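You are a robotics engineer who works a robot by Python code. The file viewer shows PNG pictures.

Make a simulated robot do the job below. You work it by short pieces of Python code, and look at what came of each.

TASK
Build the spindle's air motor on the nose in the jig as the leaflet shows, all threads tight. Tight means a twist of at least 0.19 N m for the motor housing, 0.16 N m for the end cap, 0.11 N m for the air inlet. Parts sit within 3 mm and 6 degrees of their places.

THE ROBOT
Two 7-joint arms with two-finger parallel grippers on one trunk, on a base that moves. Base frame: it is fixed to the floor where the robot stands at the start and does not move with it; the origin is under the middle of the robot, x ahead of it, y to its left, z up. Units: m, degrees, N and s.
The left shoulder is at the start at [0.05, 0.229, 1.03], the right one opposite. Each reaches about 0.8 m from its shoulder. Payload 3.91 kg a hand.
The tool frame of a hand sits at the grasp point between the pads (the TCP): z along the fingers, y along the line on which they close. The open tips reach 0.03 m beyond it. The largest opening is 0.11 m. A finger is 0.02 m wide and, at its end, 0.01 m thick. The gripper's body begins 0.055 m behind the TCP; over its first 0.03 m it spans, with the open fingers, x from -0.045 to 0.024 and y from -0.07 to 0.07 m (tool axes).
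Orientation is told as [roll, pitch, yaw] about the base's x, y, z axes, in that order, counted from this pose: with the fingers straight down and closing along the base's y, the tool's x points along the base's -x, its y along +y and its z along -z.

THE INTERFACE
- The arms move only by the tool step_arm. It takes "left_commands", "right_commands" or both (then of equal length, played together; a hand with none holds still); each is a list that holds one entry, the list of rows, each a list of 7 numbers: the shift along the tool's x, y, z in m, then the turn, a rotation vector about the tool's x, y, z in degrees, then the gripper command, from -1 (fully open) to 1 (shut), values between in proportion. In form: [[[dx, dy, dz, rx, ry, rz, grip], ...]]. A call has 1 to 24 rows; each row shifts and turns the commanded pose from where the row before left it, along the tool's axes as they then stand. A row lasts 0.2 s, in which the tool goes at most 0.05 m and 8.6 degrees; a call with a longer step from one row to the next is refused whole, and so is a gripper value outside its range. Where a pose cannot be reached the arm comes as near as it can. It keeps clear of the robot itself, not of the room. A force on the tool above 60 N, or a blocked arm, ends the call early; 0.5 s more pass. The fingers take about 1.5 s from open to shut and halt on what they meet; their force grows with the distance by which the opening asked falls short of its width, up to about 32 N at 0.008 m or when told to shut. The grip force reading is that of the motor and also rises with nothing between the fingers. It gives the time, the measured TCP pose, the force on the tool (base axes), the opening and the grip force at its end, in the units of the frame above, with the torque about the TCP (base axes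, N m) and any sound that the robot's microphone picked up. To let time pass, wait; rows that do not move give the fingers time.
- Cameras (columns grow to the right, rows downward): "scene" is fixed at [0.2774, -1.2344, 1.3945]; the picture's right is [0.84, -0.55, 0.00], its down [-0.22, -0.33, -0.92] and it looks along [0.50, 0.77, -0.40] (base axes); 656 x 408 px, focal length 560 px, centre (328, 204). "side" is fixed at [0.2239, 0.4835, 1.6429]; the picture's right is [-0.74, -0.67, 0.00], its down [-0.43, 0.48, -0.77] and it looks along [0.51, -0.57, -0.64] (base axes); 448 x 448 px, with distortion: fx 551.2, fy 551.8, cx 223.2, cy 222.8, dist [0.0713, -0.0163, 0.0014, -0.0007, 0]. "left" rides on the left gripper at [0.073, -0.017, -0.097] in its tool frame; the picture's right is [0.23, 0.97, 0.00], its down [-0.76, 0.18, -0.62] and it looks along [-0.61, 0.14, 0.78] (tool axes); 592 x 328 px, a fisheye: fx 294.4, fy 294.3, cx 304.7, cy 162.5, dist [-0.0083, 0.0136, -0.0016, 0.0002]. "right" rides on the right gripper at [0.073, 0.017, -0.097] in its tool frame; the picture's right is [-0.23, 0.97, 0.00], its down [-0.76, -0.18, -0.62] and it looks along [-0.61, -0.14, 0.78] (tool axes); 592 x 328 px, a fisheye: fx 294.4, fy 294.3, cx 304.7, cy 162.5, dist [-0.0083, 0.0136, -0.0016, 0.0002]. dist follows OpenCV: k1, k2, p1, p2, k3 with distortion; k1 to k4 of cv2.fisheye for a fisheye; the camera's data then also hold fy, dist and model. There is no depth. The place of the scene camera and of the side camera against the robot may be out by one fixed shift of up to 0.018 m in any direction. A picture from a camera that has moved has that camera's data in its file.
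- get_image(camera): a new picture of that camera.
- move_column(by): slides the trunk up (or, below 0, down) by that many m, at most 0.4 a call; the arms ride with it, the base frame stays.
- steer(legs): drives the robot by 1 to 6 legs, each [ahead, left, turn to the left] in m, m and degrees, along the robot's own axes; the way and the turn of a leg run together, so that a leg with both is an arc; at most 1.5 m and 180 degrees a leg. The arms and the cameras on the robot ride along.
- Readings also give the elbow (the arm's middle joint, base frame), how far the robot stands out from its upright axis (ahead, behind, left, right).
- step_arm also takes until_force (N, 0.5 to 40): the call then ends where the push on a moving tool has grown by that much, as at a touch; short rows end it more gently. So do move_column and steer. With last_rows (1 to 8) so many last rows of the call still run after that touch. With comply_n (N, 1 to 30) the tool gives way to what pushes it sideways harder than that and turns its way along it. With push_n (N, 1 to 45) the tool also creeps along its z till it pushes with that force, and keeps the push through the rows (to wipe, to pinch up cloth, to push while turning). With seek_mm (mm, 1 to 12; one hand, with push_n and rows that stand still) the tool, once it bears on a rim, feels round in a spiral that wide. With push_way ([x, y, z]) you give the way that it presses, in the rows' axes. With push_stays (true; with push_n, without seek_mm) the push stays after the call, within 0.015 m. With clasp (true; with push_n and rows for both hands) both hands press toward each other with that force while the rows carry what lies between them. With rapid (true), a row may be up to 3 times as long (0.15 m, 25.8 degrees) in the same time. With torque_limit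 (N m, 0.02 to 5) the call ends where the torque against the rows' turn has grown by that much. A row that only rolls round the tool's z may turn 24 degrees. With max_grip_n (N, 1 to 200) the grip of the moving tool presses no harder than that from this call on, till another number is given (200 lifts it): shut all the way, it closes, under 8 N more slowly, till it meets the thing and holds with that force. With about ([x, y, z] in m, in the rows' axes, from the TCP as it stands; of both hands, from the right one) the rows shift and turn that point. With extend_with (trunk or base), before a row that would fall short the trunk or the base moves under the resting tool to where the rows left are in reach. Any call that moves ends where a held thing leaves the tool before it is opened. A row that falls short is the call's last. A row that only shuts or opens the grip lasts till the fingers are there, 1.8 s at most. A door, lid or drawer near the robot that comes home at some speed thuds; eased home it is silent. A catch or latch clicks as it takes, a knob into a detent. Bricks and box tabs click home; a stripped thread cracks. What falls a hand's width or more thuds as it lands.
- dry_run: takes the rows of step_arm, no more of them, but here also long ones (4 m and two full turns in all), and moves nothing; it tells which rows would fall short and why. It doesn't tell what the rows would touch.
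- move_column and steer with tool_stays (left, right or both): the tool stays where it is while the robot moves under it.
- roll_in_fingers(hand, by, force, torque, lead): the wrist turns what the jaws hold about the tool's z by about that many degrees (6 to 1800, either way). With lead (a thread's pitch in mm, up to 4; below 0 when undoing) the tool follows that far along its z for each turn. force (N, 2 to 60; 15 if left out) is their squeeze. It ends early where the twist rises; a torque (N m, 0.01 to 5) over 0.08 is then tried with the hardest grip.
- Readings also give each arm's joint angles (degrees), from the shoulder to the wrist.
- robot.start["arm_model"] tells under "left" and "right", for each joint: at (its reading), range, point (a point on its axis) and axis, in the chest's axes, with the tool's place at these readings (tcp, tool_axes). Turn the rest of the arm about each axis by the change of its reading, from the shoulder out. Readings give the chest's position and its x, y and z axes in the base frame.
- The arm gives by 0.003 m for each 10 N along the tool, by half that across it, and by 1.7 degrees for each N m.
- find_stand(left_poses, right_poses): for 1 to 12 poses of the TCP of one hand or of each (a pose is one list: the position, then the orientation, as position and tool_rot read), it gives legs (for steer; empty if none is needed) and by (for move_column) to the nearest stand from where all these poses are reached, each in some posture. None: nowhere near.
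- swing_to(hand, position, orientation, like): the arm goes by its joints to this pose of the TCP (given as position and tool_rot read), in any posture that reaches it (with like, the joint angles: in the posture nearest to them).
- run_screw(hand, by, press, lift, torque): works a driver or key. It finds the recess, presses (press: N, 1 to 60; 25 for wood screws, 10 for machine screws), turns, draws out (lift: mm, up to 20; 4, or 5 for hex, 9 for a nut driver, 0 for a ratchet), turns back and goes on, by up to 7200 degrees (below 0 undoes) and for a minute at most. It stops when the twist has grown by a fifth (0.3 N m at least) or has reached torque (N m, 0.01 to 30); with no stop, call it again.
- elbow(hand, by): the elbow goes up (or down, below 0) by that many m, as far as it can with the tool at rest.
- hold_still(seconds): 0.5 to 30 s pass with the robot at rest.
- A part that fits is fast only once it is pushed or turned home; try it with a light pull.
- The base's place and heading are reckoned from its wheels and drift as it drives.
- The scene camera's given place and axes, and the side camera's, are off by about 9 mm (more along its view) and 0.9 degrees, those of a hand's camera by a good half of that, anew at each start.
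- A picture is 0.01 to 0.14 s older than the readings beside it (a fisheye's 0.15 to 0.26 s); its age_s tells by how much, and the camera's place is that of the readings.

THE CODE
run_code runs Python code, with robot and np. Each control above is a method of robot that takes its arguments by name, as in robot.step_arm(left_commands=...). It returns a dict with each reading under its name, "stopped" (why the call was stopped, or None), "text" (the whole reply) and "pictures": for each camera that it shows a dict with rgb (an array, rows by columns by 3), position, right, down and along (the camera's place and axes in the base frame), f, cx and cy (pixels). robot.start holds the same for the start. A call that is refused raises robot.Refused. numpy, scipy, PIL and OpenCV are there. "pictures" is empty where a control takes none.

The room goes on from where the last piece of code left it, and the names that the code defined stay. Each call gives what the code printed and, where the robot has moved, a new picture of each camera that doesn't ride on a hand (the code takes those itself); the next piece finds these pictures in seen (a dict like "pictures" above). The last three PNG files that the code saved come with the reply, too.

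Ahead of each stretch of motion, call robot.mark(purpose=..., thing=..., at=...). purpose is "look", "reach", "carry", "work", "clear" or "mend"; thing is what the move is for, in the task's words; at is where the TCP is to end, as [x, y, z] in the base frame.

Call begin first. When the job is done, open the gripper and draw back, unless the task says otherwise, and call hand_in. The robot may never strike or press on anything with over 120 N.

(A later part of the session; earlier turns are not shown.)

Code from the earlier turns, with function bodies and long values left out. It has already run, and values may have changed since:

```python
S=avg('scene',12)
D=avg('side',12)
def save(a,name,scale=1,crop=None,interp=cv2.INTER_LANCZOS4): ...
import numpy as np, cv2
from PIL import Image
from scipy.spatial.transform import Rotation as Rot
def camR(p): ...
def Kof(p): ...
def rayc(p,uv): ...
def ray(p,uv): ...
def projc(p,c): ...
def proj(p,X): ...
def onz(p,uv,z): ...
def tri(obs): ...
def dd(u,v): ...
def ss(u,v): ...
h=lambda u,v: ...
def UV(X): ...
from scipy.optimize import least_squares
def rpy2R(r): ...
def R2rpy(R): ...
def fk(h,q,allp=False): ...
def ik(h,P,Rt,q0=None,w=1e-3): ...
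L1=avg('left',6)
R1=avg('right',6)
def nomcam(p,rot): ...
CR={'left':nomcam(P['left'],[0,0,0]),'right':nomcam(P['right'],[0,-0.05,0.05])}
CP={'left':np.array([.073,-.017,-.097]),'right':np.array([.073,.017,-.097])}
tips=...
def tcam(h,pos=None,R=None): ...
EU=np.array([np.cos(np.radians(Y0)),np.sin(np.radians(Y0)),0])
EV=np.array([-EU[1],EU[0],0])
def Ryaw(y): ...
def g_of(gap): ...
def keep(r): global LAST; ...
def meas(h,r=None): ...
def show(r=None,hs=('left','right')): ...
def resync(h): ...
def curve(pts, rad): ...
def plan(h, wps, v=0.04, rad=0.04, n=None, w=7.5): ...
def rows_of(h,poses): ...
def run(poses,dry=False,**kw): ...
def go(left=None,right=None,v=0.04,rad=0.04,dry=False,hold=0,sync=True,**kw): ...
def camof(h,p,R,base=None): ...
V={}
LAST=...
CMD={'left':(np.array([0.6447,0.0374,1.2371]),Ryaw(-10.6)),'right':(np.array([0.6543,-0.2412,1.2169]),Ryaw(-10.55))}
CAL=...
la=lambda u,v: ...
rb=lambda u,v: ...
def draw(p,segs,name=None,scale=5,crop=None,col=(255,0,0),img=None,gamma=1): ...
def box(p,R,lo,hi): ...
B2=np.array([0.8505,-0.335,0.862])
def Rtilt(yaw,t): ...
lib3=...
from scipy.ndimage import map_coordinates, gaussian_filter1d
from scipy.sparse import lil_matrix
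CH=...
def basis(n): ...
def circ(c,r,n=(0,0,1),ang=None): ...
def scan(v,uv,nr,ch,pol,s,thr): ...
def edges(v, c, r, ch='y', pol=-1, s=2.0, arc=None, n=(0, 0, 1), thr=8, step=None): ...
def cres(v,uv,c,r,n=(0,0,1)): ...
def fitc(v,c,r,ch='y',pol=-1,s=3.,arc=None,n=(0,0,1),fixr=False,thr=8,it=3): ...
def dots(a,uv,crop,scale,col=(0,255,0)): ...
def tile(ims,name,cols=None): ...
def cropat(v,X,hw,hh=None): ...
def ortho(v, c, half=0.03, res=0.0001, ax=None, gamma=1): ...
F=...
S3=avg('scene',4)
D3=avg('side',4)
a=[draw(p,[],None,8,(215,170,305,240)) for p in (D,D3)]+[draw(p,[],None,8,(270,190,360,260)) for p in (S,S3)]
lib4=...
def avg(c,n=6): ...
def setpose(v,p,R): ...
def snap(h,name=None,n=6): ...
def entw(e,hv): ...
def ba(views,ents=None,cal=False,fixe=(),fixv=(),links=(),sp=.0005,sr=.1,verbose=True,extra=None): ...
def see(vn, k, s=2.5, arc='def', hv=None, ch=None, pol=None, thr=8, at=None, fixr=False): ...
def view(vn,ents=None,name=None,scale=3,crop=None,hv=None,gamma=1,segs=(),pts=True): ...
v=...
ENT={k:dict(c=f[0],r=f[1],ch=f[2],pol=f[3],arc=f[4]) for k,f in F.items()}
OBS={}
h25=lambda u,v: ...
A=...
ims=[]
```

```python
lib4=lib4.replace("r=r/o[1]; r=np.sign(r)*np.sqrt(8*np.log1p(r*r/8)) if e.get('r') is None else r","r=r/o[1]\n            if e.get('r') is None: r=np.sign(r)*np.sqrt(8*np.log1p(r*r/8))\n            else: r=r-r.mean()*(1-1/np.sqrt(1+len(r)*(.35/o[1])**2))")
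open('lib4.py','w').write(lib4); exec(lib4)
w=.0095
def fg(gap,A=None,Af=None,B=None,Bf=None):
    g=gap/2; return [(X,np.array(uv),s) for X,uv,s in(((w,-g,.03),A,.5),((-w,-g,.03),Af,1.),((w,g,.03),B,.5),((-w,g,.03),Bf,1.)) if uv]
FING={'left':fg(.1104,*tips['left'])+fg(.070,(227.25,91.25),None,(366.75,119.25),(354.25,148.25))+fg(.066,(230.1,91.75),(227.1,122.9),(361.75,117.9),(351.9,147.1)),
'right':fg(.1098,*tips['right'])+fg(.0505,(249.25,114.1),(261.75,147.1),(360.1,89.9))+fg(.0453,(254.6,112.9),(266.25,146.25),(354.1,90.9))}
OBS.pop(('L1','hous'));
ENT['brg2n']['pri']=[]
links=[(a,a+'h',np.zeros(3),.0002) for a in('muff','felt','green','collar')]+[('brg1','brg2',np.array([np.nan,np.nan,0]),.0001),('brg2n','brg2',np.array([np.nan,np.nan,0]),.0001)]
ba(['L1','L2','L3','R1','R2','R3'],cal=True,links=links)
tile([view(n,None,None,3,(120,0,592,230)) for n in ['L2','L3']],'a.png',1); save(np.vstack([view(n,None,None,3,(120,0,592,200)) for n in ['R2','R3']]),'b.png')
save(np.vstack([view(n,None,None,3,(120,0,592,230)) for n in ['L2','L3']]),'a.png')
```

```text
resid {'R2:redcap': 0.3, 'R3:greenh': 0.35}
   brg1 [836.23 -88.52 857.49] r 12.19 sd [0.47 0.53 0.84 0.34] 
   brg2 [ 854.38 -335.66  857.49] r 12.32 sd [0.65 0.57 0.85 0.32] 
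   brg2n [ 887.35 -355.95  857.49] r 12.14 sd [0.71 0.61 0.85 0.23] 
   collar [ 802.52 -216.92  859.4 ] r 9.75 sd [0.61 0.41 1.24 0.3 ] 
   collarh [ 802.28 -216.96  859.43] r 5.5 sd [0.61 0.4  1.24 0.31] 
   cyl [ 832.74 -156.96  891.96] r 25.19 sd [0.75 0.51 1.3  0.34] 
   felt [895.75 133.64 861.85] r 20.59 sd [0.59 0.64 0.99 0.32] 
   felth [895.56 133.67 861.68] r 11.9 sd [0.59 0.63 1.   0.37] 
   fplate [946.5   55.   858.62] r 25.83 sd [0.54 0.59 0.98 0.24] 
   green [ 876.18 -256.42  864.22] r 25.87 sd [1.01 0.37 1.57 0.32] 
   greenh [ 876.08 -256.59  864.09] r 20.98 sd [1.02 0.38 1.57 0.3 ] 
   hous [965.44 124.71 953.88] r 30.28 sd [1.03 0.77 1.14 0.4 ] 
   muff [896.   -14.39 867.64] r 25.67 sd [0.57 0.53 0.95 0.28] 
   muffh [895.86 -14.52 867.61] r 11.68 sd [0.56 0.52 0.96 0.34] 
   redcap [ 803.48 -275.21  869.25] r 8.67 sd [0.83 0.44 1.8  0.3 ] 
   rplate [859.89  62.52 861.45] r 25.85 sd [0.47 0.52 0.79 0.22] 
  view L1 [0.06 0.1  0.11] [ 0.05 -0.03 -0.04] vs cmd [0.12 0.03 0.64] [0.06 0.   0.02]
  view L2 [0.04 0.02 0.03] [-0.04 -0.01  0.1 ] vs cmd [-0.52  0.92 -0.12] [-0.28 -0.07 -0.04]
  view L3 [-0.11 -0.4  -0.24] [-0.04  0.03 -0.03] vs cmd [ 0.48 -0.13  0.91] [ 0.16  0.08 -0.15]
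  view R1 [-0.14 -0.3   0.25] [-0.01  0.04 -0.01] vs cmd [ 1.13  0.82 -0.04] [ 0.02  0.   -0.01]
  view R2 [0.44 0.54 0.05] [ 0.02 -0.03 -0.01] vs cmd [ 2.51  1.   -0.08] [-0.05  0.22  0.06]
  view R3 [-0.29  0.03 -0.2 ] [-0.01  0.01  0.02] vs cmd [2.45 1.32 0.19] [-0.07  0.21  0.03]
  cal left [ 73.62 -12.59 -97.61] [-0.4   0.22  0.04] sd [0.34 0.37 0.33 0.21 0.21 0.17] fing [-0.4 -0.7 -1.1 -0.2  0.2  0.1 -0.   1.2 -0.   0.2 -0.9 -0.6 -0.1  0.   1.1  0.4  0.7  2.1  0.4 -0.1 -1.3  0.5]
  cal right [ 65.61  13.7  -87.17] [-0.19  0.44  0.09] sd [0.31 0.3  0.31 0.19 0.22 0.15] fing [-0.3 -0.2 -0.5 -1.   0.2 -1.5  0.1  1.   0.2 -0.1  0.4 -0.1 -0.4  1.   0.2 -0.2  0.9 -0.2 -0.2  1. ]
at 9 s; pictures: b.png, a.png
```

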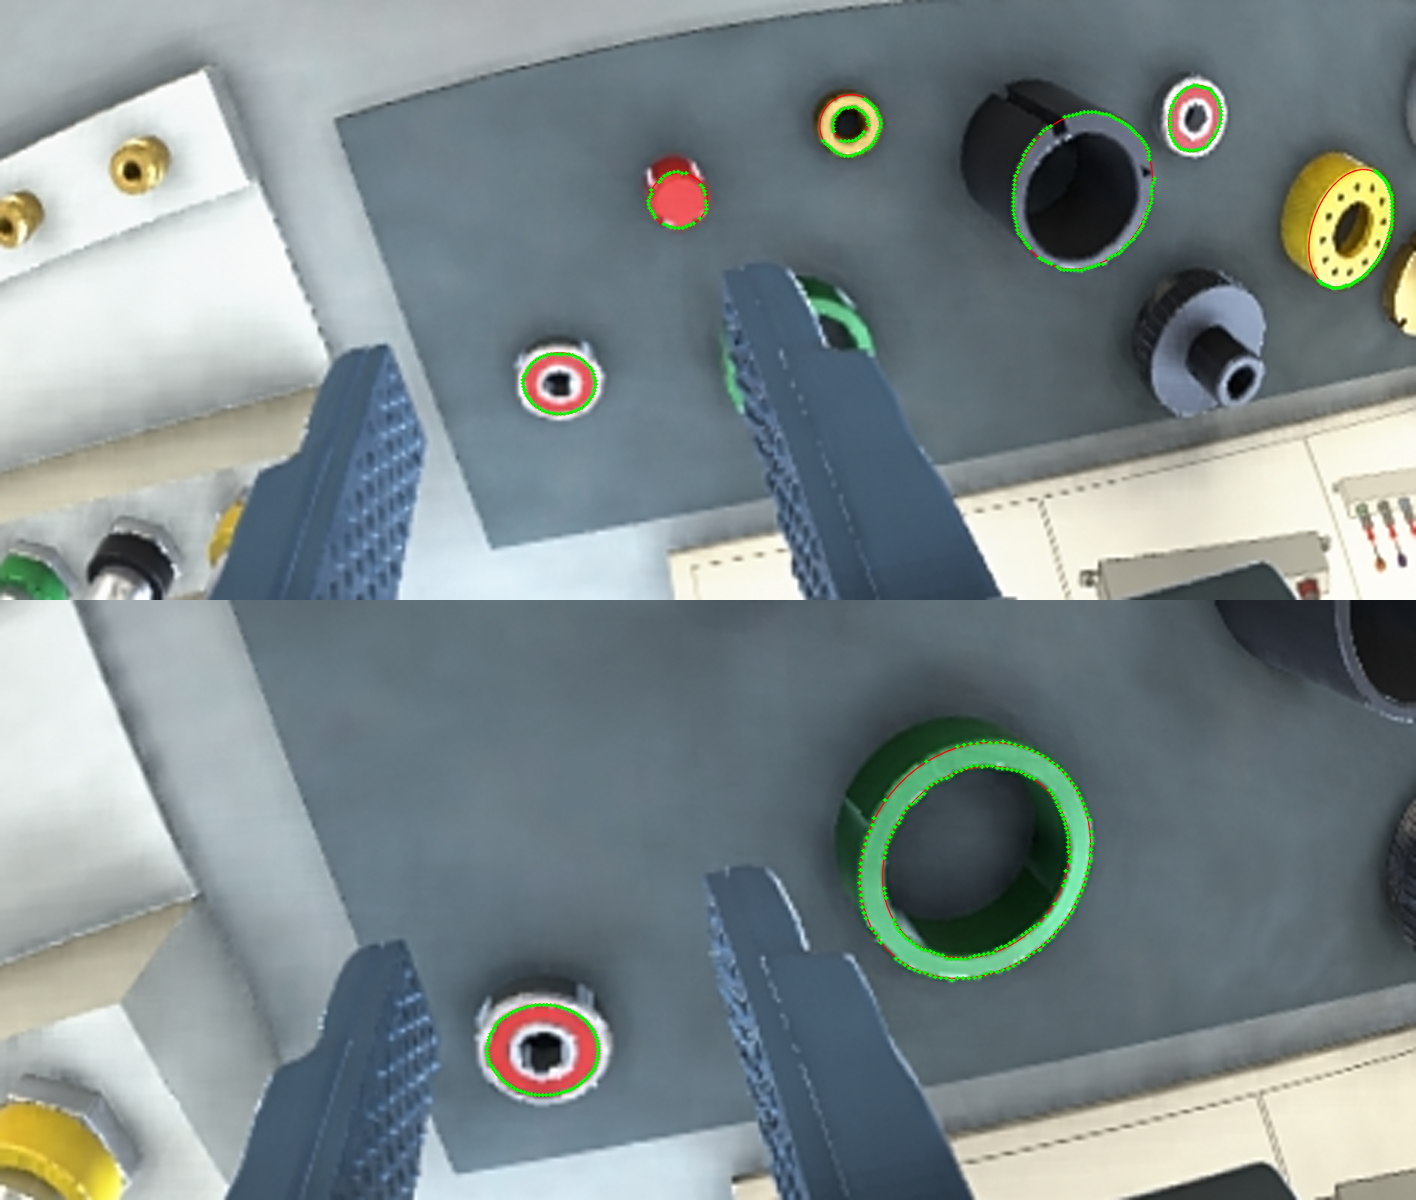

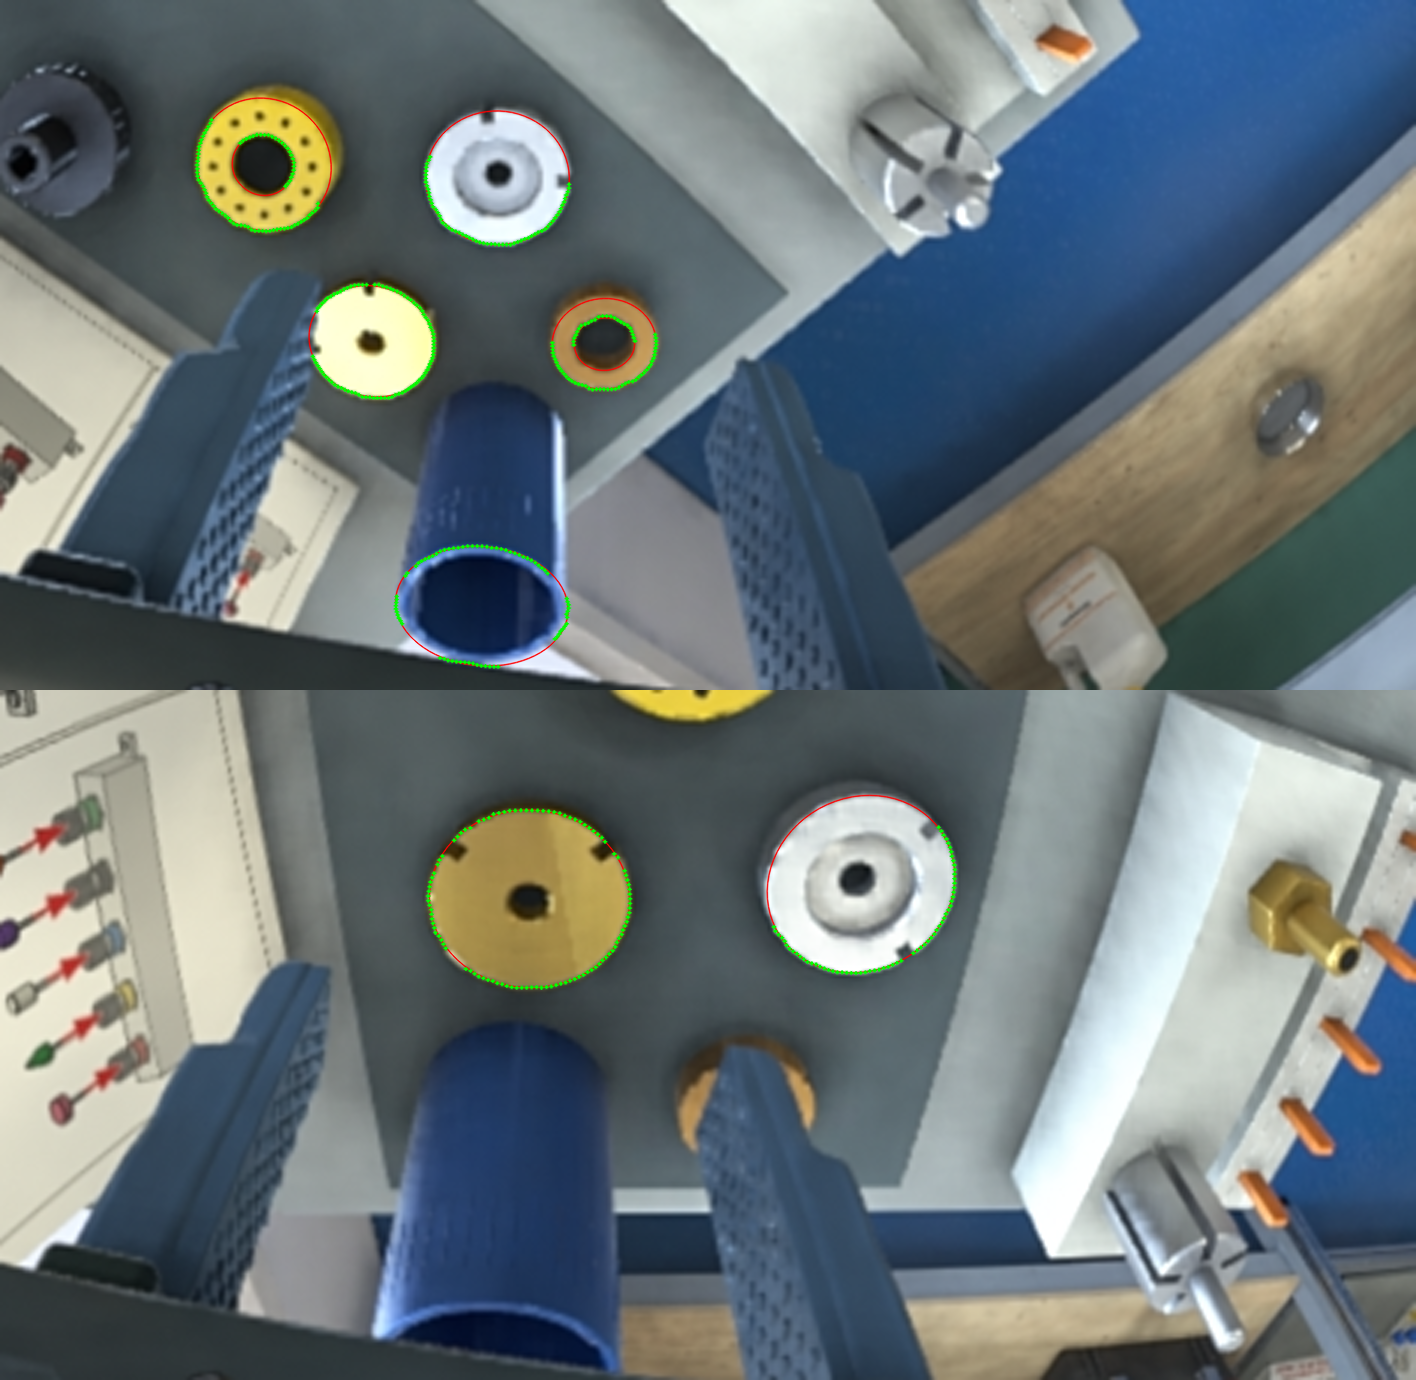

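```python
def zoom(vn,uv,hw=12,scale=14,gamma=1,segs=()):
    v=V[vn]; x0,y0=int(round(uv[0]))-hw,int(round(uv[1]))-hw
    return draw(v,segs,None,scale,(x0,y0,x0+2*hw,y0+2*hw),gamma=gamma)
def line_fit(vn,a,b,ch='y',s=3):
    v=V[vn]; a=np.array(a,float); b=np.array(b,float); n=int(np.linalg.norm(b-a)); uv=np.linspace(a,b,n); t=(b-a)/np.linalg.norm(b-a); nr=np.tile([t[1],-t[0]],(n,1))
    e,ok=scan(v,uv,nr,ch,0,s,3); d=rayc(v,e[ok]); 
    for i in range(3):
        m=np.linalg.svd(d)[2][-1]; rr=np.abs(d@m); d=d[rr<max(2.5*np.median(rr),1e-4)]
    return m
def corner(vn,c,a,b,**k):
    c=np.array(c,float); f=lambda a:line_fit(vn,c+(np.array(a)-c)*3/np.linalg.norm(np.array(a)-c),a,**k)
    d=np.cross(f(a),f(b)); d*=np.sign(d[2]); return projc(V[vn],d[None])[0]
MC={'mFR':{'R1':((720,420),(690,335),(800,405)),'R2':((710,457),(675,365),(800,440)),'R3':((680,477),(662,435),(790,459))},
'mNR':{'R1':((652,217),(680,305),(760,192)),'R2':((580,100),(615,190),(680,68)),'L1':((255,185),(264,255),(350,194))},
'mNL':{'L1':((933,295),(850,278),(908,365)),'L2':((956,243),(880,170),(880,312)),'L3':((1049,414),(990,414),(1075,320)),'R1':((1369,107),(1300,113),(1366,170))}}
for k,d in MC.items():
    o=[]
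    for vn,(c,a,b) in d.items():
        uv=corner(vn,h25(*c),h25(*a),h25(*b)); OBS[vn,k]=(uv,.3,None); o.append((V[vn],uv))
    X,e=tri(o); ENT[k]=dict(c=X,r=None); print(k,X,e)
links+=[('mFR','mNR',np.array([np.nan,np.nan,0]),.0001),('mFR','mNL',np.array([np.nan,np.nan,0]),.0001)]
ba(['L1','L2','L3','R1','R2','R3'],cal=True,links=links)
zm=ENT['mFR']['c'][2]; ims=[]
for vn,k,R_ in(('R3','brg2n',.015),('L3','fplate',.0255),('L3','rplate',.0255),('R3','green',.0255)):
    c=ENT[k]['c']; ims.append(draw(V[vn],[circ(c,R_),circ([c[0],c[1],zm],R_)],None,7 if k!='brg2n' else 12,cropat(V[vn],c,50 if k!='brg2n' else 29),gamma=.6))
tile(ims,'a.png',2); save(np.array(Image.open('a.png')),'a.png')
```

```text
mFR [ 0.9132 -0.3911  0.8571] [array([-0.1, -0.1]), array([-0.,  0.]), array([0.4, 0.3])]
mNR [ 0.7417 -0.3637  0.8453] [array([ 0.1, -0.1]), array([0. , 0.4]), array([-0.1, -0.1])]
mNL [0.8393 0.1876 0.8472] [array([-0.5, -0.3]), array([-0.3, -0.3]), array([-0.7, -0. ]), array([ 0.8, -0.2])]
resid {'R2:redcap': 0.3, 'R3:greenh': 0.35, 'L1:mNL': 0.34, 'R1:mNL': 0.53}
   brg1 [836.24 -88.94 857.65] r 12.19 sd [0.46 0.42 0.79 0.34] 
   brg2 [ 854.31 -335.9   857.65] r 12.32 sd [0.62 0.52 0.8  0.32] 
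   brg2n [ 887.26 -355.48  857.65] r 12.12 sd [0.68 0.53 0.81 0.23] 
   collar [ 802.61 -217.15  859.31] r 9.75 sd [0.58 0.36 1.2  0.3 ] 
   collarh [ 802.36 -217.18  859.33] r 5.51 sd [0.59 0.36 1.19 0.31] 
   cyl [ 832.86 -157.16  891.84] r 25.2 sd [0.73 0.48 1.27 0.34] 
   felt [895.78 133.26 861.83] r 20.57 sd [0.58 0.57 0.94 0.32] 
   felth [895.57 133.3  861.66] r 11.89 sd [0.58 0.56 0.95 0.37] 
   fplate [946.55  54.63 858.65] r 25.83 sd [0.53 0.51 0.93 0.24] 
   green [ 875.38 -256.55  865.54] r 25.64 sd [0.78 0.36 1.17 0.26] 
   greenh [ 875.28 -256.72  865.41] r 20.79 sd [0.78 0.36 1.17 0.26] 
   hous [965.65 124.6  953.64] r 30.31 sd [0.99 0.74 1.07 0.4 ] 
   mFR [ 920.5  -395.69  847.61] r None sd [1.   0.75 0.96] 
   mNL [839.17 187.23 847.61] r None sd [0.59 0.75 0.96] 
   mNR [ 741.1  -363.06  847.6 ] r None sd [0.53 0.7  0.96] 
   muff [896.08 -14.78 867.65] r 25.68 sd [0.55 0.44 0.93 0.28] 
   muffh [895.94 -14.9  867.62] r 11.69 sd [0.55 0.43 0.94 0.34] 
   redcap [ 803.54 -275.45  869.18] r 8.67 sd [0.81 0.41 1.75 0.3 ] 
   rplate [859.96  62.19 861.45] r 25.84 sd [0.46 0.44 0.75 0.22] 
  view L1 [0.05 0.28 0.17] [ 0.05 -0.05 -0.01] vs cmd [0.11 0.22 0.7 ] [ 0.07 -0.01  0.04]
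  view L2 [ 0.01  0.01 -0.02] [-0.06 -0.    0.12] vs cmd [-0.55  0.9  -0.17] [-0.3  -0.06 -0.02]
  view L3 [-0.17 -0.68 -0.23] [-0.05  0.03 -0.07] vs cmd [ 0.42 -0.4   0.92] [ 0.16  0.09 -0.19]
  view R1 [-0.15 -0.35  0.31] [-0.02  0.04 -0.03] vs cmd [1.12 0.77 0.03] [ 0.02 -0.   -0.03]
  view R2 [0.47 0.37 0.08] [ 0.01 -0.03 -0.03] vs cmd [ 2.53  0.83 -0.05] [-0.06  0.22  0.04]
  view R3 [-0.21  0.38 -0.32] [0.01 0.01 0.05] vs cmd [2.53 1.66 0.07] [-0.05  0.21  0.06]
  cal left [ 73.7  -12.32 -97.71] [-0.3   0.22  0.08] sd [0.33 0.33 0.31 0.18 0.21 0.16] fing [-0.4 -0.7 -1.  -0.3  0.2  0.2 -0.   1.3 -0.   0.2 -1.  -0.6 -0.2  0.   1.1  0.4  0.7  2.1  0.3 -0.1 -1.3  0.5]
  cal right [ 65.6   13.74 -87.15] [-0.18  0.44  0.1 ] sd [0.3  0.29 0.3  0.18 0.22 0.15] fing [-0.3 -0.2 -0.5 -1.   0.2 -1.5  0.1  1.   0.2 -0.1  0.3 -0.1 -0.5  1.   0.2 -0.2  0.9 -0.2 -0.2  1. ]
at 9 s; pictures: a.png
```

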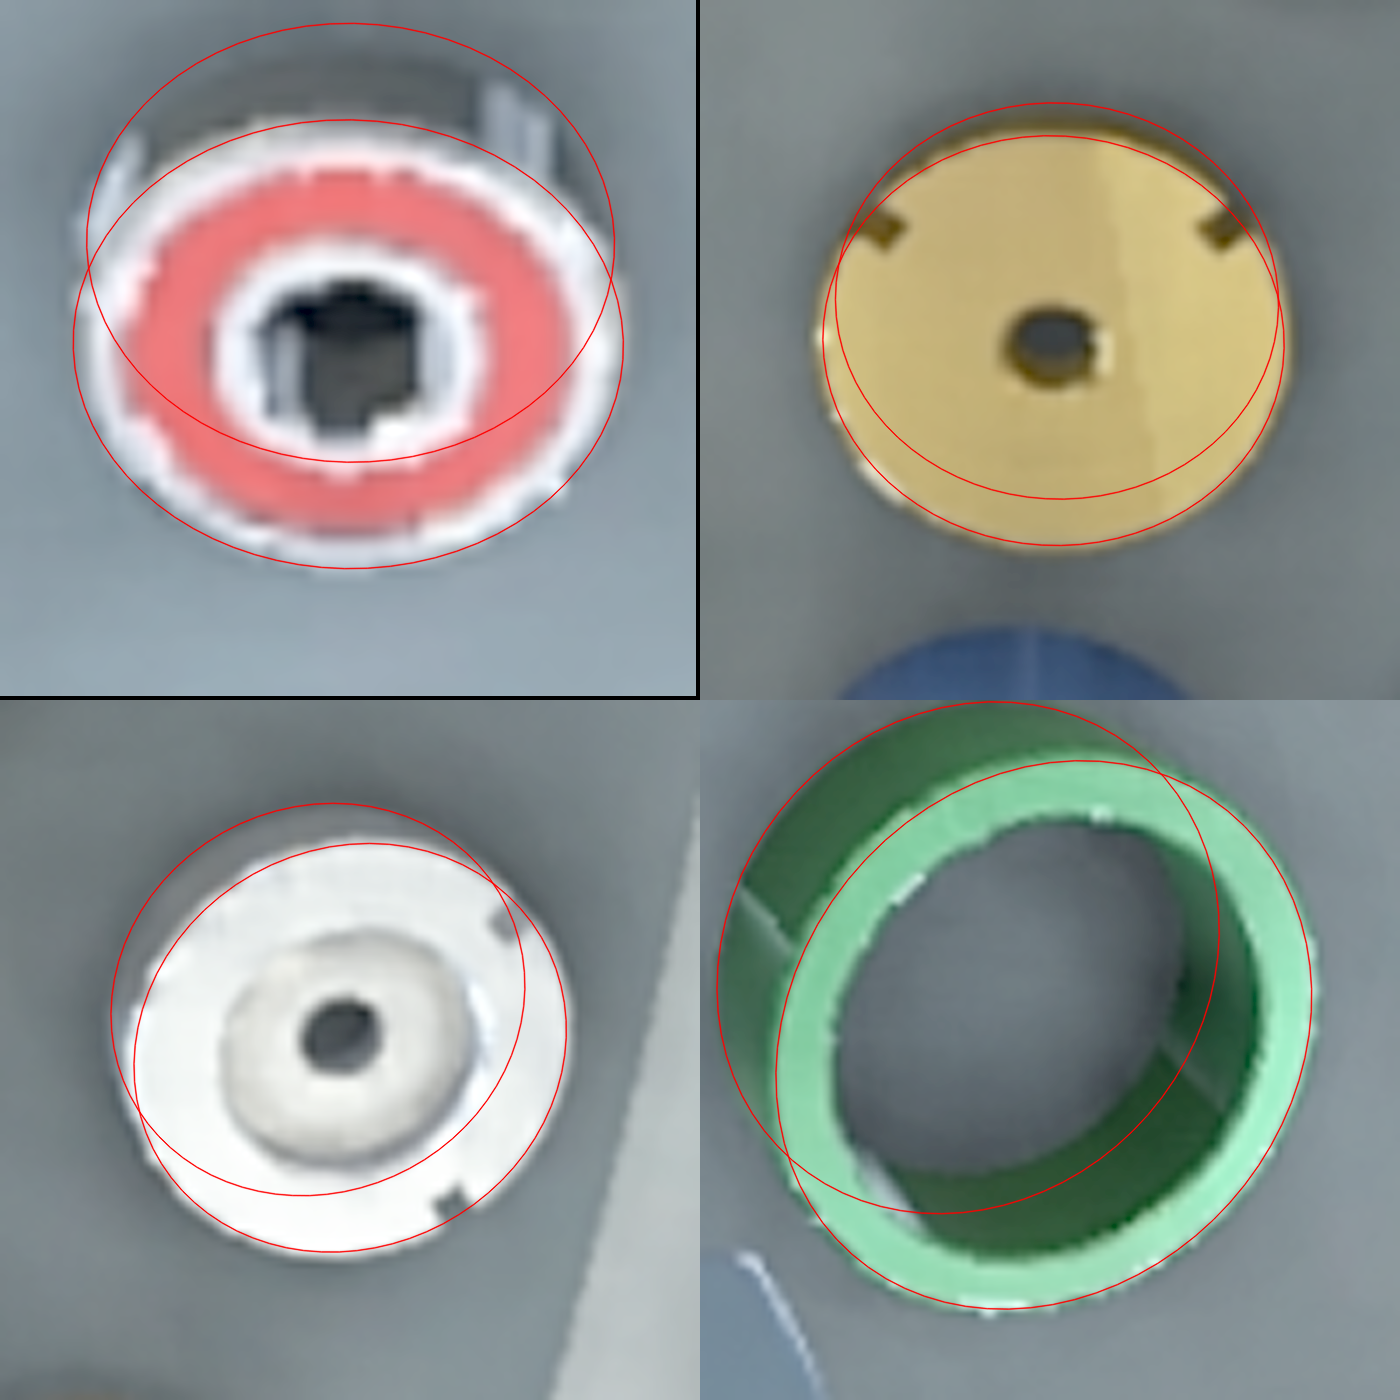

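```python
def adopt(vn): v=V[vn]; CMD[v['hand']]=(v['tp'].copy(),v['tR'].copy())
def tipat(X,R): return np.array(X)-R[:,2]*0.03
for k in('mFR','mNR','mNL'):
    for key in list(OBS):
        if key[1]==k: OBS[key]=(OBS[key][0],.7,None)
adopt('L3'); adopt('R3')
Rl=Rtilt(66,7); Rr=Ryaw(-16)
pl=tipat([.9468,.0552,.8535],Rl); pr=tipat([.8872,-.3555,.8545],Rr)
robot.mark(purpose="reach",thing="bearing (right hand) and front plate (left hand)",at=list(map(float,pr)))
r=go(left=[(pl-Rl[:,2]*0.05,Rl,0.066),(pl,None,None)],right=[(pr+[0,0,0.025],Rr,0.045),(pr,None,None)],v=0.025,rad=0.02); show()
snap('left','L4'); snap('right','R4')
save(view('L4',['fplate','rplate'],None,2.5,pts=False),'l.png'); save(view('R4',['brg2n','green'],None,2.5,pts=False),'r.png')
```

```text
t 10.3 stopped: None {"left joints allow a turn about the tool's z of": [280.0, -60.0], "right joints allow a turn about the tool's z of": [330.0, -10.0]}
  left [0.944  0.052  0.8838] [-0.1, -6.6, 66.0] err mm [-1.3  0.1  0.5] deg [-0.41  0.07 -0.01] F [0.0, 1.0, 0.9] T [-0.01, -0.03, -0.03] gap 0.066 0.0 q [  95   17 -115   50  103  -77  108] {}
  right [ 0.8857 -0.3563  0.8834] [0.1, -0.2, -16.0] err mm [-1.5 -0.8 -1.1] deg [ 0.04 -0.22  0.  ] F [-0.2, 0.1, -0.5] T [0.03, -0.01, 0.03] gap 0.0453 0.1 q [  90   17 -104   38  -79   81 -154] {}
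at 10 s; pictures: scene, side, l.png, r.png
```

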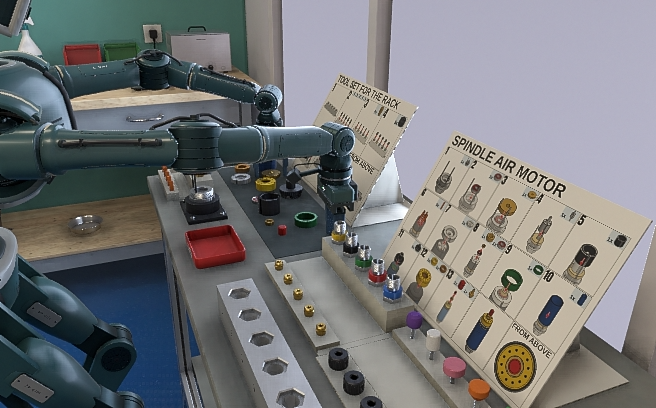

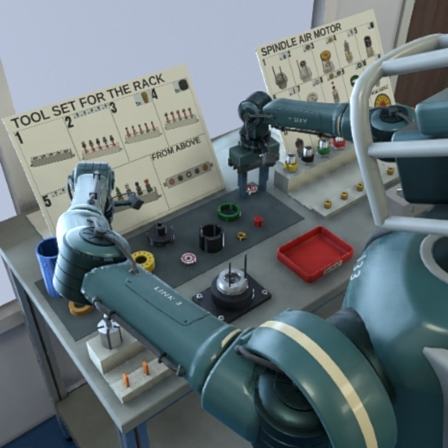

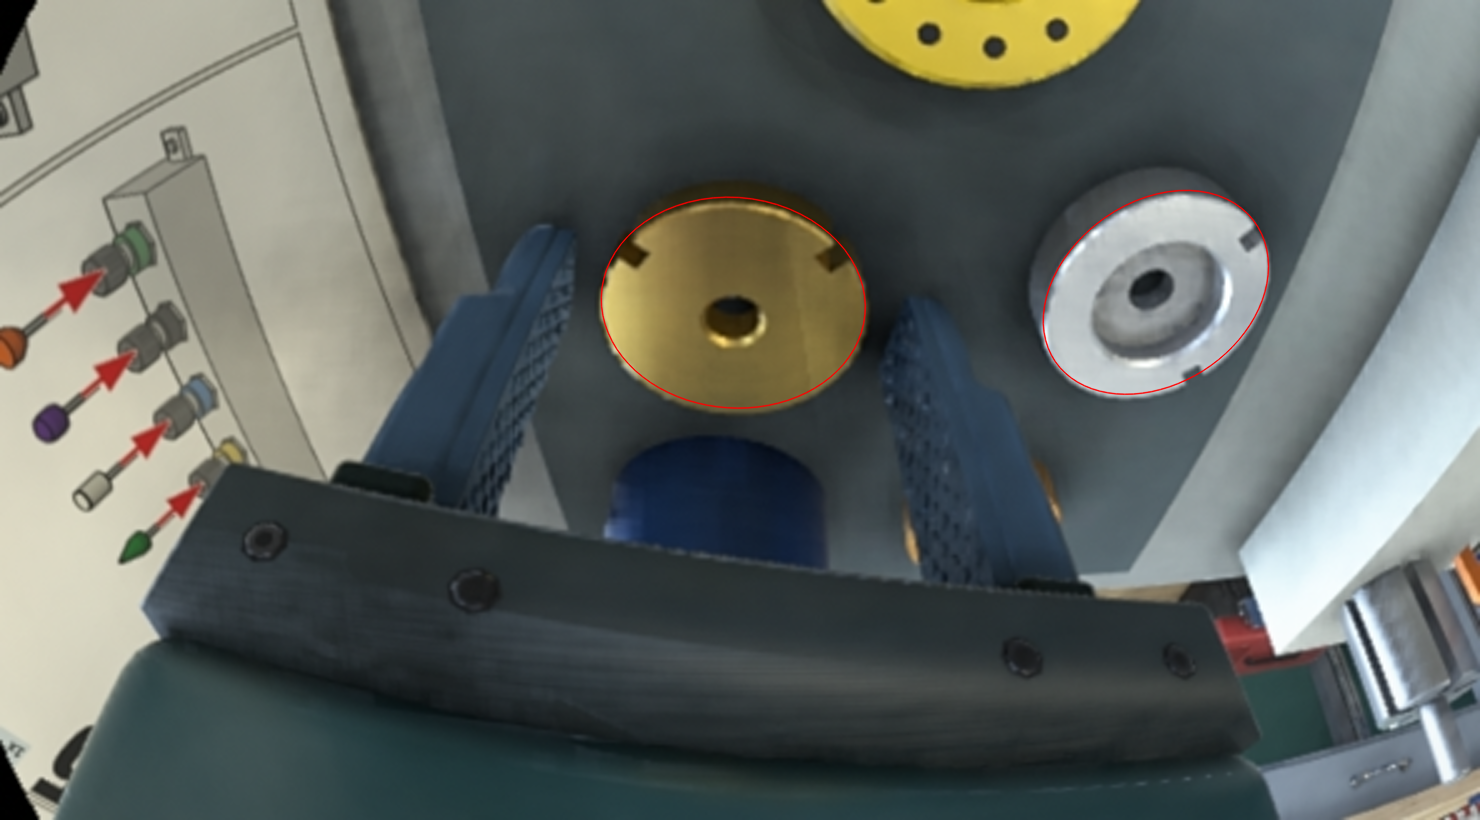

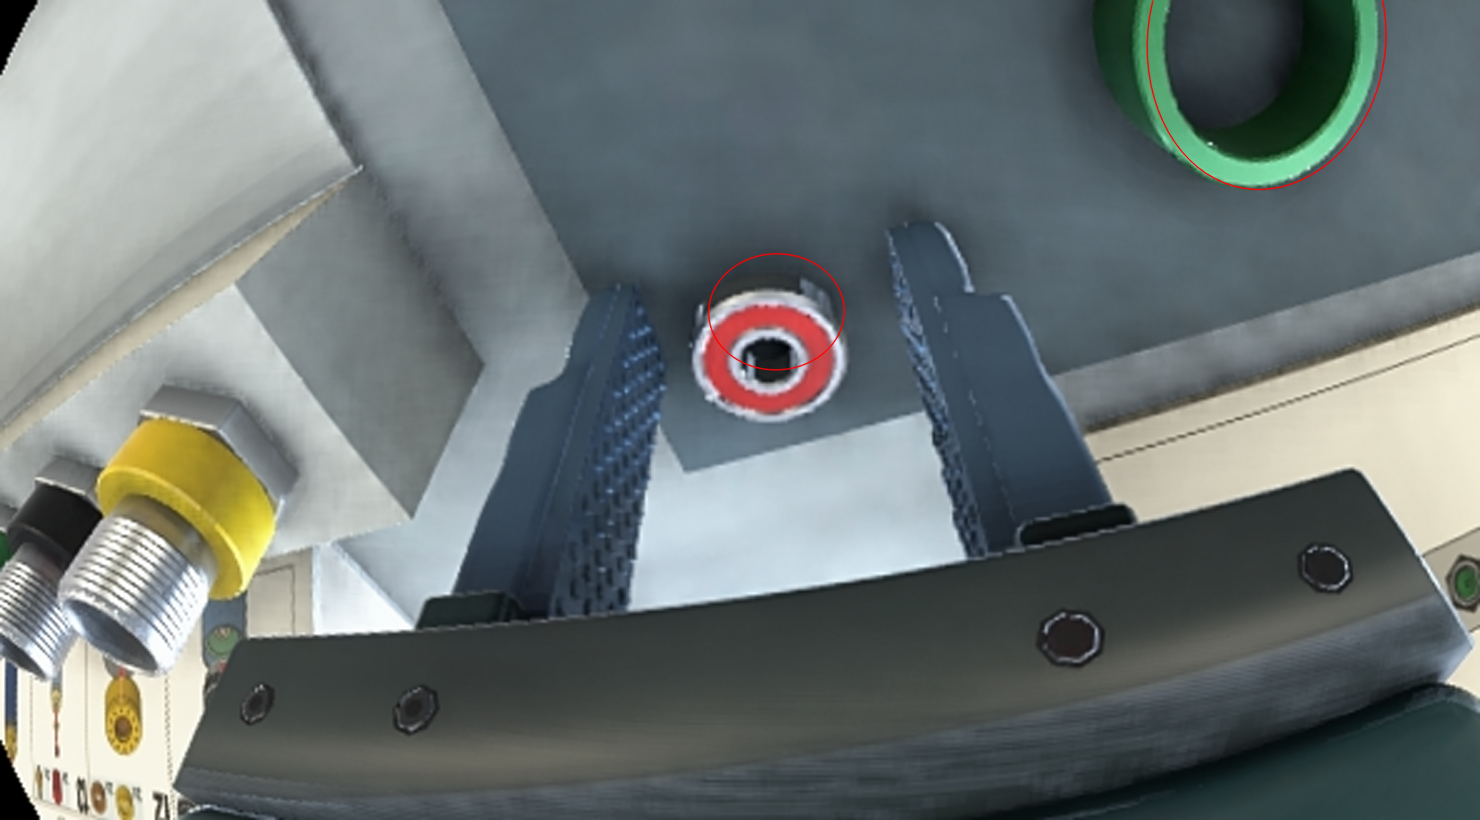

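```python
old=V['R4']; snap('right','R4'); print(old['mov'],V['R4']['mov'],np.abs(old['f32']-V['R4']['f32'])[110:175,270:345].max())
ENT['brg2m']=dict(ENT['brg2n'])
print(see('R4','brg2m',at=h25(769,359)), see('R4','green',at=h25(1256,45),s=4,arc=[(-130,130)]), see('R4','greenh',at=h25(1256,45),s=4,arc=[(-130,130)]))
OBS['R4','mFR']=(corner('R4',h25(685,471),h25(668,440),h25(800,442)),.7,None)
print(see('L4','fplate',s=3,arc=[(70,290)]),see('L4','rplate',s=3,arc=None))
print(see('L3','rplate',arc=None),see('L2','rplate',arc=None),see('L1','rplate',arc=None))
ENT['brg2m']['c']=onz(V['R4'],h25(769,359),.8576)
links+=[('brg2m','brg2',np.array([np.nan,np.nan,0]),.0001)]
VS=['L1','L2','L3','L4','R1','R2','R3','R4']
ba(VS,cal=True,links=links)
for vn,k in(('L4','fplate'),('R4','brg2m')): v=V[vn]; print(k,'in tool',v['tR'].T@(ENT[k]['c']-v['tp']))
save(view('L4',None,None,5,(220,50,530,180)),'l.png'); save(view('R4',None,None,4,(240,0,570,200)),'r.png')
```

```text
20.0 4.0 2.0
(array([ 0.21, -0.31,  0.  ]), np.float64(12.04), 120, np.float64(0.12)) (array([-0.83,  3.47,  0.  ]), np.float64(27.02), 29, np.float64(0.26)) (array([0.88, 2.8 , 0.  ]), np.float64(20.83), 43, np.float64(0.19))
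(array([0.23, 1.38, 0.  ]), np.float64(26.19), 71, np.float64(0.24)) (array([-0.2 ,  1.04,  0.  ]), np.float64(26.05), 112, np.float64(0.21))
(array([0.08, 0.03, 0.  ]), np.float64(25.93), 116, np.float64(0.21)) (array([-0.32, -0.01,  0.  ]), np.float64(25.83), 113, np.float64(0.19)) (array([0.01, 0.06, 0.  ]), np.float64(26.42), 65, np.float64(0.15))
resid {'R3:greenh': 0.51, 'R1:mFR': 0.37, 'L1:mNR': 0.3, 'L1:mNL': 0.4, 'L3:mNL': 0.32, 'R1:mNL': 0.59, 'R4:green': 0.54}
   brg1 [836.33 -88.71 857.41] r 12.2 sd [0.41 0.42 0.75 0.34] 
   brg2 [ 854.13 -335.85  857.41] r 12.33 sd [0.56 0.47 0.75 0.32] 
   brg2m [ 896.35 -361.29  857.41] r 12.14 sd [0.59 0.49 0.76 0.18] 
   brg2n [ 887.09 -356.14  857.41] r 12.14 sd [0.62 0.45 0.76 0.23] 
   collar [ 802.53 -216.96  859.06] r 9.76 sd [0.56 0.33 1.21 0.3 ] 
   collarh [ 802.29 -216.99  859.08] r 5.51 sd [0.57 0.33 1.2  0.31] 
   cyl [ 832.9  -156.95  891.58] r 25.22 sd [0.72 0.46 1.27 0.34] 
   felt [895.87 133.47 862.05] r 20.57 sd [0.48 0.51 0.81 0.32] 
   felth [895.67 133.49 861.88] r 11.87 sd [0.49 0.5  0.82 0.37] 
   fplate [946.41  54.81 859.07] r 25.88 sd [0.39 0.47 0.74 0.17] 
   green [ 875.93 -256.68  863.99] r 25.88 sd [0.57 0.31 0.92 0.2 ] 
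   greenh [ 876.03 -256.64  864.15] r 21.0 sd [0.57 0.31 0.92 0.19] 
   hous [965.66 124.62 953.92] r 30.29 sd [0.91 0.7  0.98 0.4 ] 
   mFR [ 919.98 -395.99  848.  ] r None sd [1.19 0.89 1.33] 
   mNL [839.12 187.27 848.  ] r None sd [0.7  1.08 1.33] 
   mNR [ 740.71 -362.66  848.  ] r None sd [0.72 0.9  1.33] 
   muff [896.3  -14.56 867.35] r 25.7 sd [0.5  0.41 0.84 0.28] 
   muffh [896.17 -14.7  867.31] r 11.7 sd [0.49 0.4  0.85 0.34] 
   redcap [ 803.38 -275.31  868.99] r 8.67 sd [0.8  0.38 1.78 0.3 ] 
   rplate [859.91  62.46 861.43] r 25.89 sd [0.34 0.39 0.57 0.16] 
  view L1 [-0.01  0.15  0.12] [ 0.07 -0.04 -0.04] vs cmd [0.05 0.09 0.65] [ 0.08 -0.01  0.02]
  view L2 [0.17 0.05 0.1 ] [-0.04  0.01  0.09] vs cmd [-0.39  0.94 -0.06] [-0.28 -0.05 -0.05]
  view L3 [-0.23 -0.48 -0.11] [-0.03  0.01 -0.  ] vs cmd [ 0.36 -0.2   1.04] [ 0.17  0.07 -0.13]
  view L4 [-0.16 -0.41 -0.49] [-0.02 -0.01 -0.03] vs cmd [-0.73  0.26 -0.18] [-0.46  0.01  0.07]
  view R1 [-0.29 -0.26  0.45] [0.03 0.03 0.  ] vs cmd [0.98 0.86 0.17] [ 0.07 -0.01 -0.  ]
  view R2 [ 0.34  0.54 -0.02] [ 0.03 -0.03 -0.02] vs cmd [ 2.41  1.   -0.15] [-0.05  0.22  0.04]
  view R3 [-0.44 -0.11 -0.36] [-0.02  0.03  0.04] vs cmd [2.3  1.17 0.03] [-0.08  0.23  0.05]
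  view R4 [0.62 0.52 0.31] [-0.01 -0.01 -0.06] vs cmd [-0.16 -0.05 -0.71] [ 0.03 -0.27 -0.02]
  cal left [ 73.71 -12.46 -97.61] [-0.36  0.2   0.08] sd [0.3  0.31 0.31 0.18 0.18 0.16] fing [-0.4 -0.7 -1.1 -0.2  0.2  0.2 -0.   1.2 -0.1  0.3 -1.  -0.6 -0.1  0.   1.1  0.4  0.7  2.1  0.4 -0.  -1.3  0.5]
  cal right [ 65.57  13.91 -87.28] [-0.15  0.47  0.17] sd [0.28 0.27 0.3  0.17 0.19 0.14] fing [-0.2 -0.1 -0.3 -1.   0.1 -1.6  0.   0.9  0.3 -0.1  0.4 -0.1 -0.6  0.9  0.2 -0.1  0.9 -0.2 -0.4  1. ]
fplate in tool [-0.0004 -0.0005  0.0242]
brg2m in tool [-0.0104 -0.003   0.0264]
at 10 s; pictures: l.png, r.png
```

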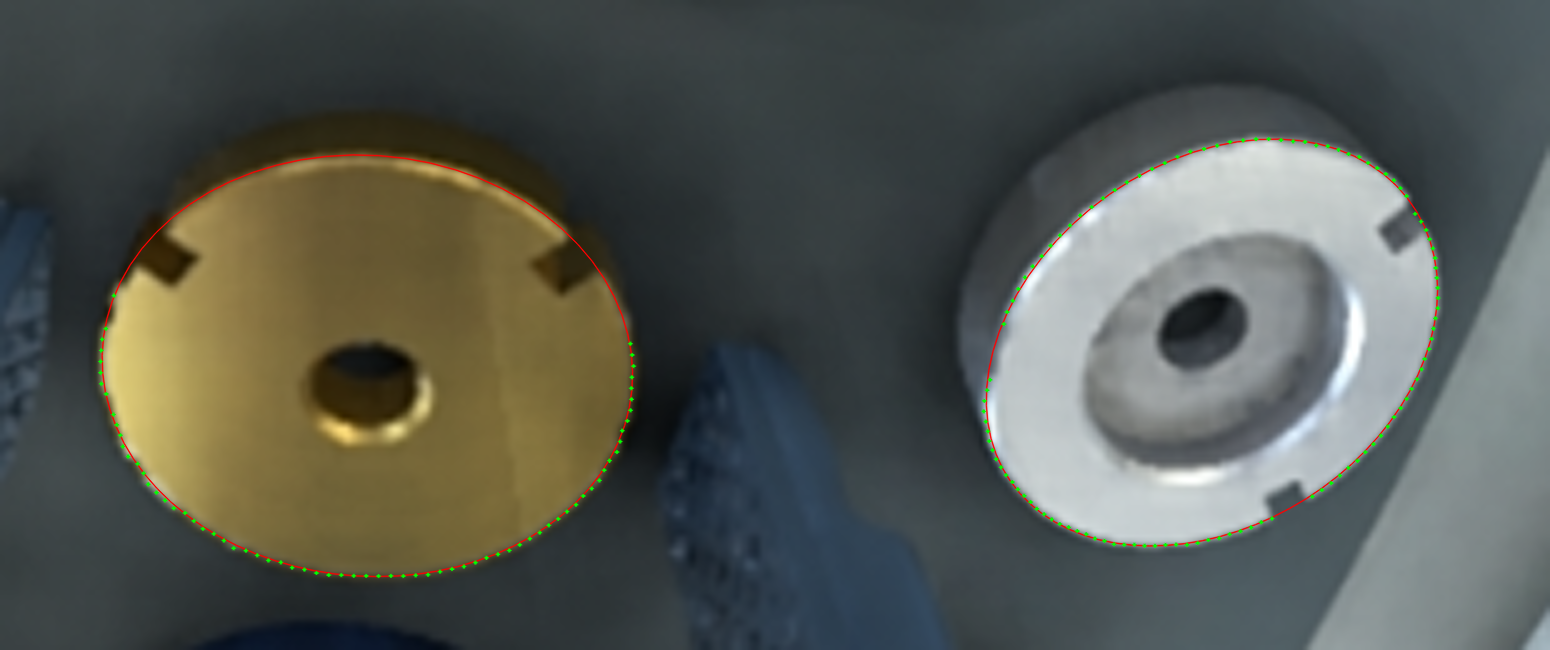

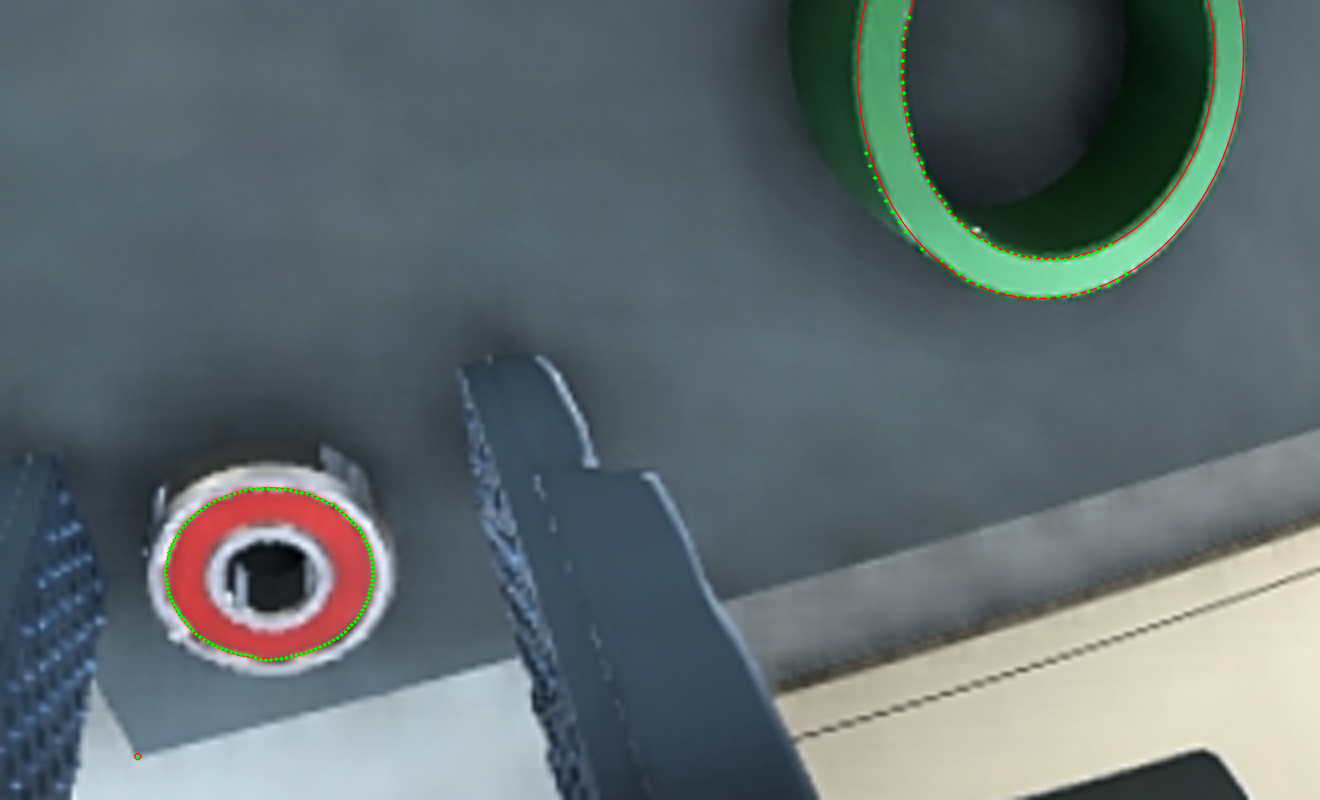

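```python
lib4=lib4.replace("""    A=[]
    for i in range(n+3):
        p=robot.get_image(camera=c)['pictures'][c]
        if i>=3: A.append(p['rgb'].astype(np.float32))
""","""    A=[]
    for i in range(40):
        p=robot.get_image(camera=c)['pictures'][c]; A=(A+[p['rgb'].astype(np.float32)])[-n:]
        if i>=n+4 and np.percentile(np.abs(A[0]-A[-1]),99.9)<=7: break
""")
open('lib4.py','w').write(lib4); exec(lib4)
adopt('R4')
pr=np.r_[ENT['brg2m']['c'][:2],CMD['right'][0][2]]
robot.mark(purpose="reach",thing="bearing (right hand) and front plate (left hand)",at=list(map(float,pr)))
pl_=[(CMD['left'][0],CMD['left'][1],1.0)]*6
r=run({'left':pl_,'right':plan('right',[(pr,None,None)],v=0.01)},max_grip_n=14); show()
snap('right','R5'); snap('left','L5')
print(see('R5','brg2m',s=3),see('L5','fplate',s=3,arc=[(-60,60),(120,240)]),V['R5']['mov'])
save(view('R5',['brg2m'],None,4,(200,40,480,200)),'r.png');save(view('L5',['fplate'],None,4,(200,40,480,200)),'l.png')
```

```text
t 11.5 stopped: None {"left joints allow a turn about the tool's z of": [280.0, -60.0], "right joints allow a turn about the tool's z of": [330.0, -10.0]}
  left [0.945  0.0514 0.8844] [-0.2, -6.9, 66.1] err mm [-0.3 -0.5  1.1] deg [-0.17 -0.14  0.08] F [1.3, -0.4, 0.5] T [-0.03, 0.03, 0.01] gap 0.0512 12.6 q [  95   17 -115   50  102  -77  108] {'left_mean force': [0.54, -0.32, -0.08]}
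  right [ 0.8955 -0.3618  0.8855] [0.2, -0.2, -15.9] err mm [-0.8 -0.5  1.7] deg [0.11 0.02 0.12] F [0.0, 0.5, -1.0] T [0.02, -0.06, 0.04] gap 0.0453 0.1 q [  89   14 -104   30  -78   82 -159] {'right_mean force': [0.16, -0.18, 0.18]}
(array([-0.69, -1.  ,  0.  ]), np.float64(12.22), 120, np.float64(0.12)) (array([0.52, 0.31, 0.  ]), np.float64(25.97), 72, np.float64(0.17)) 6.0
at 12 s; pictures: scene, side, r.png, l.png
```

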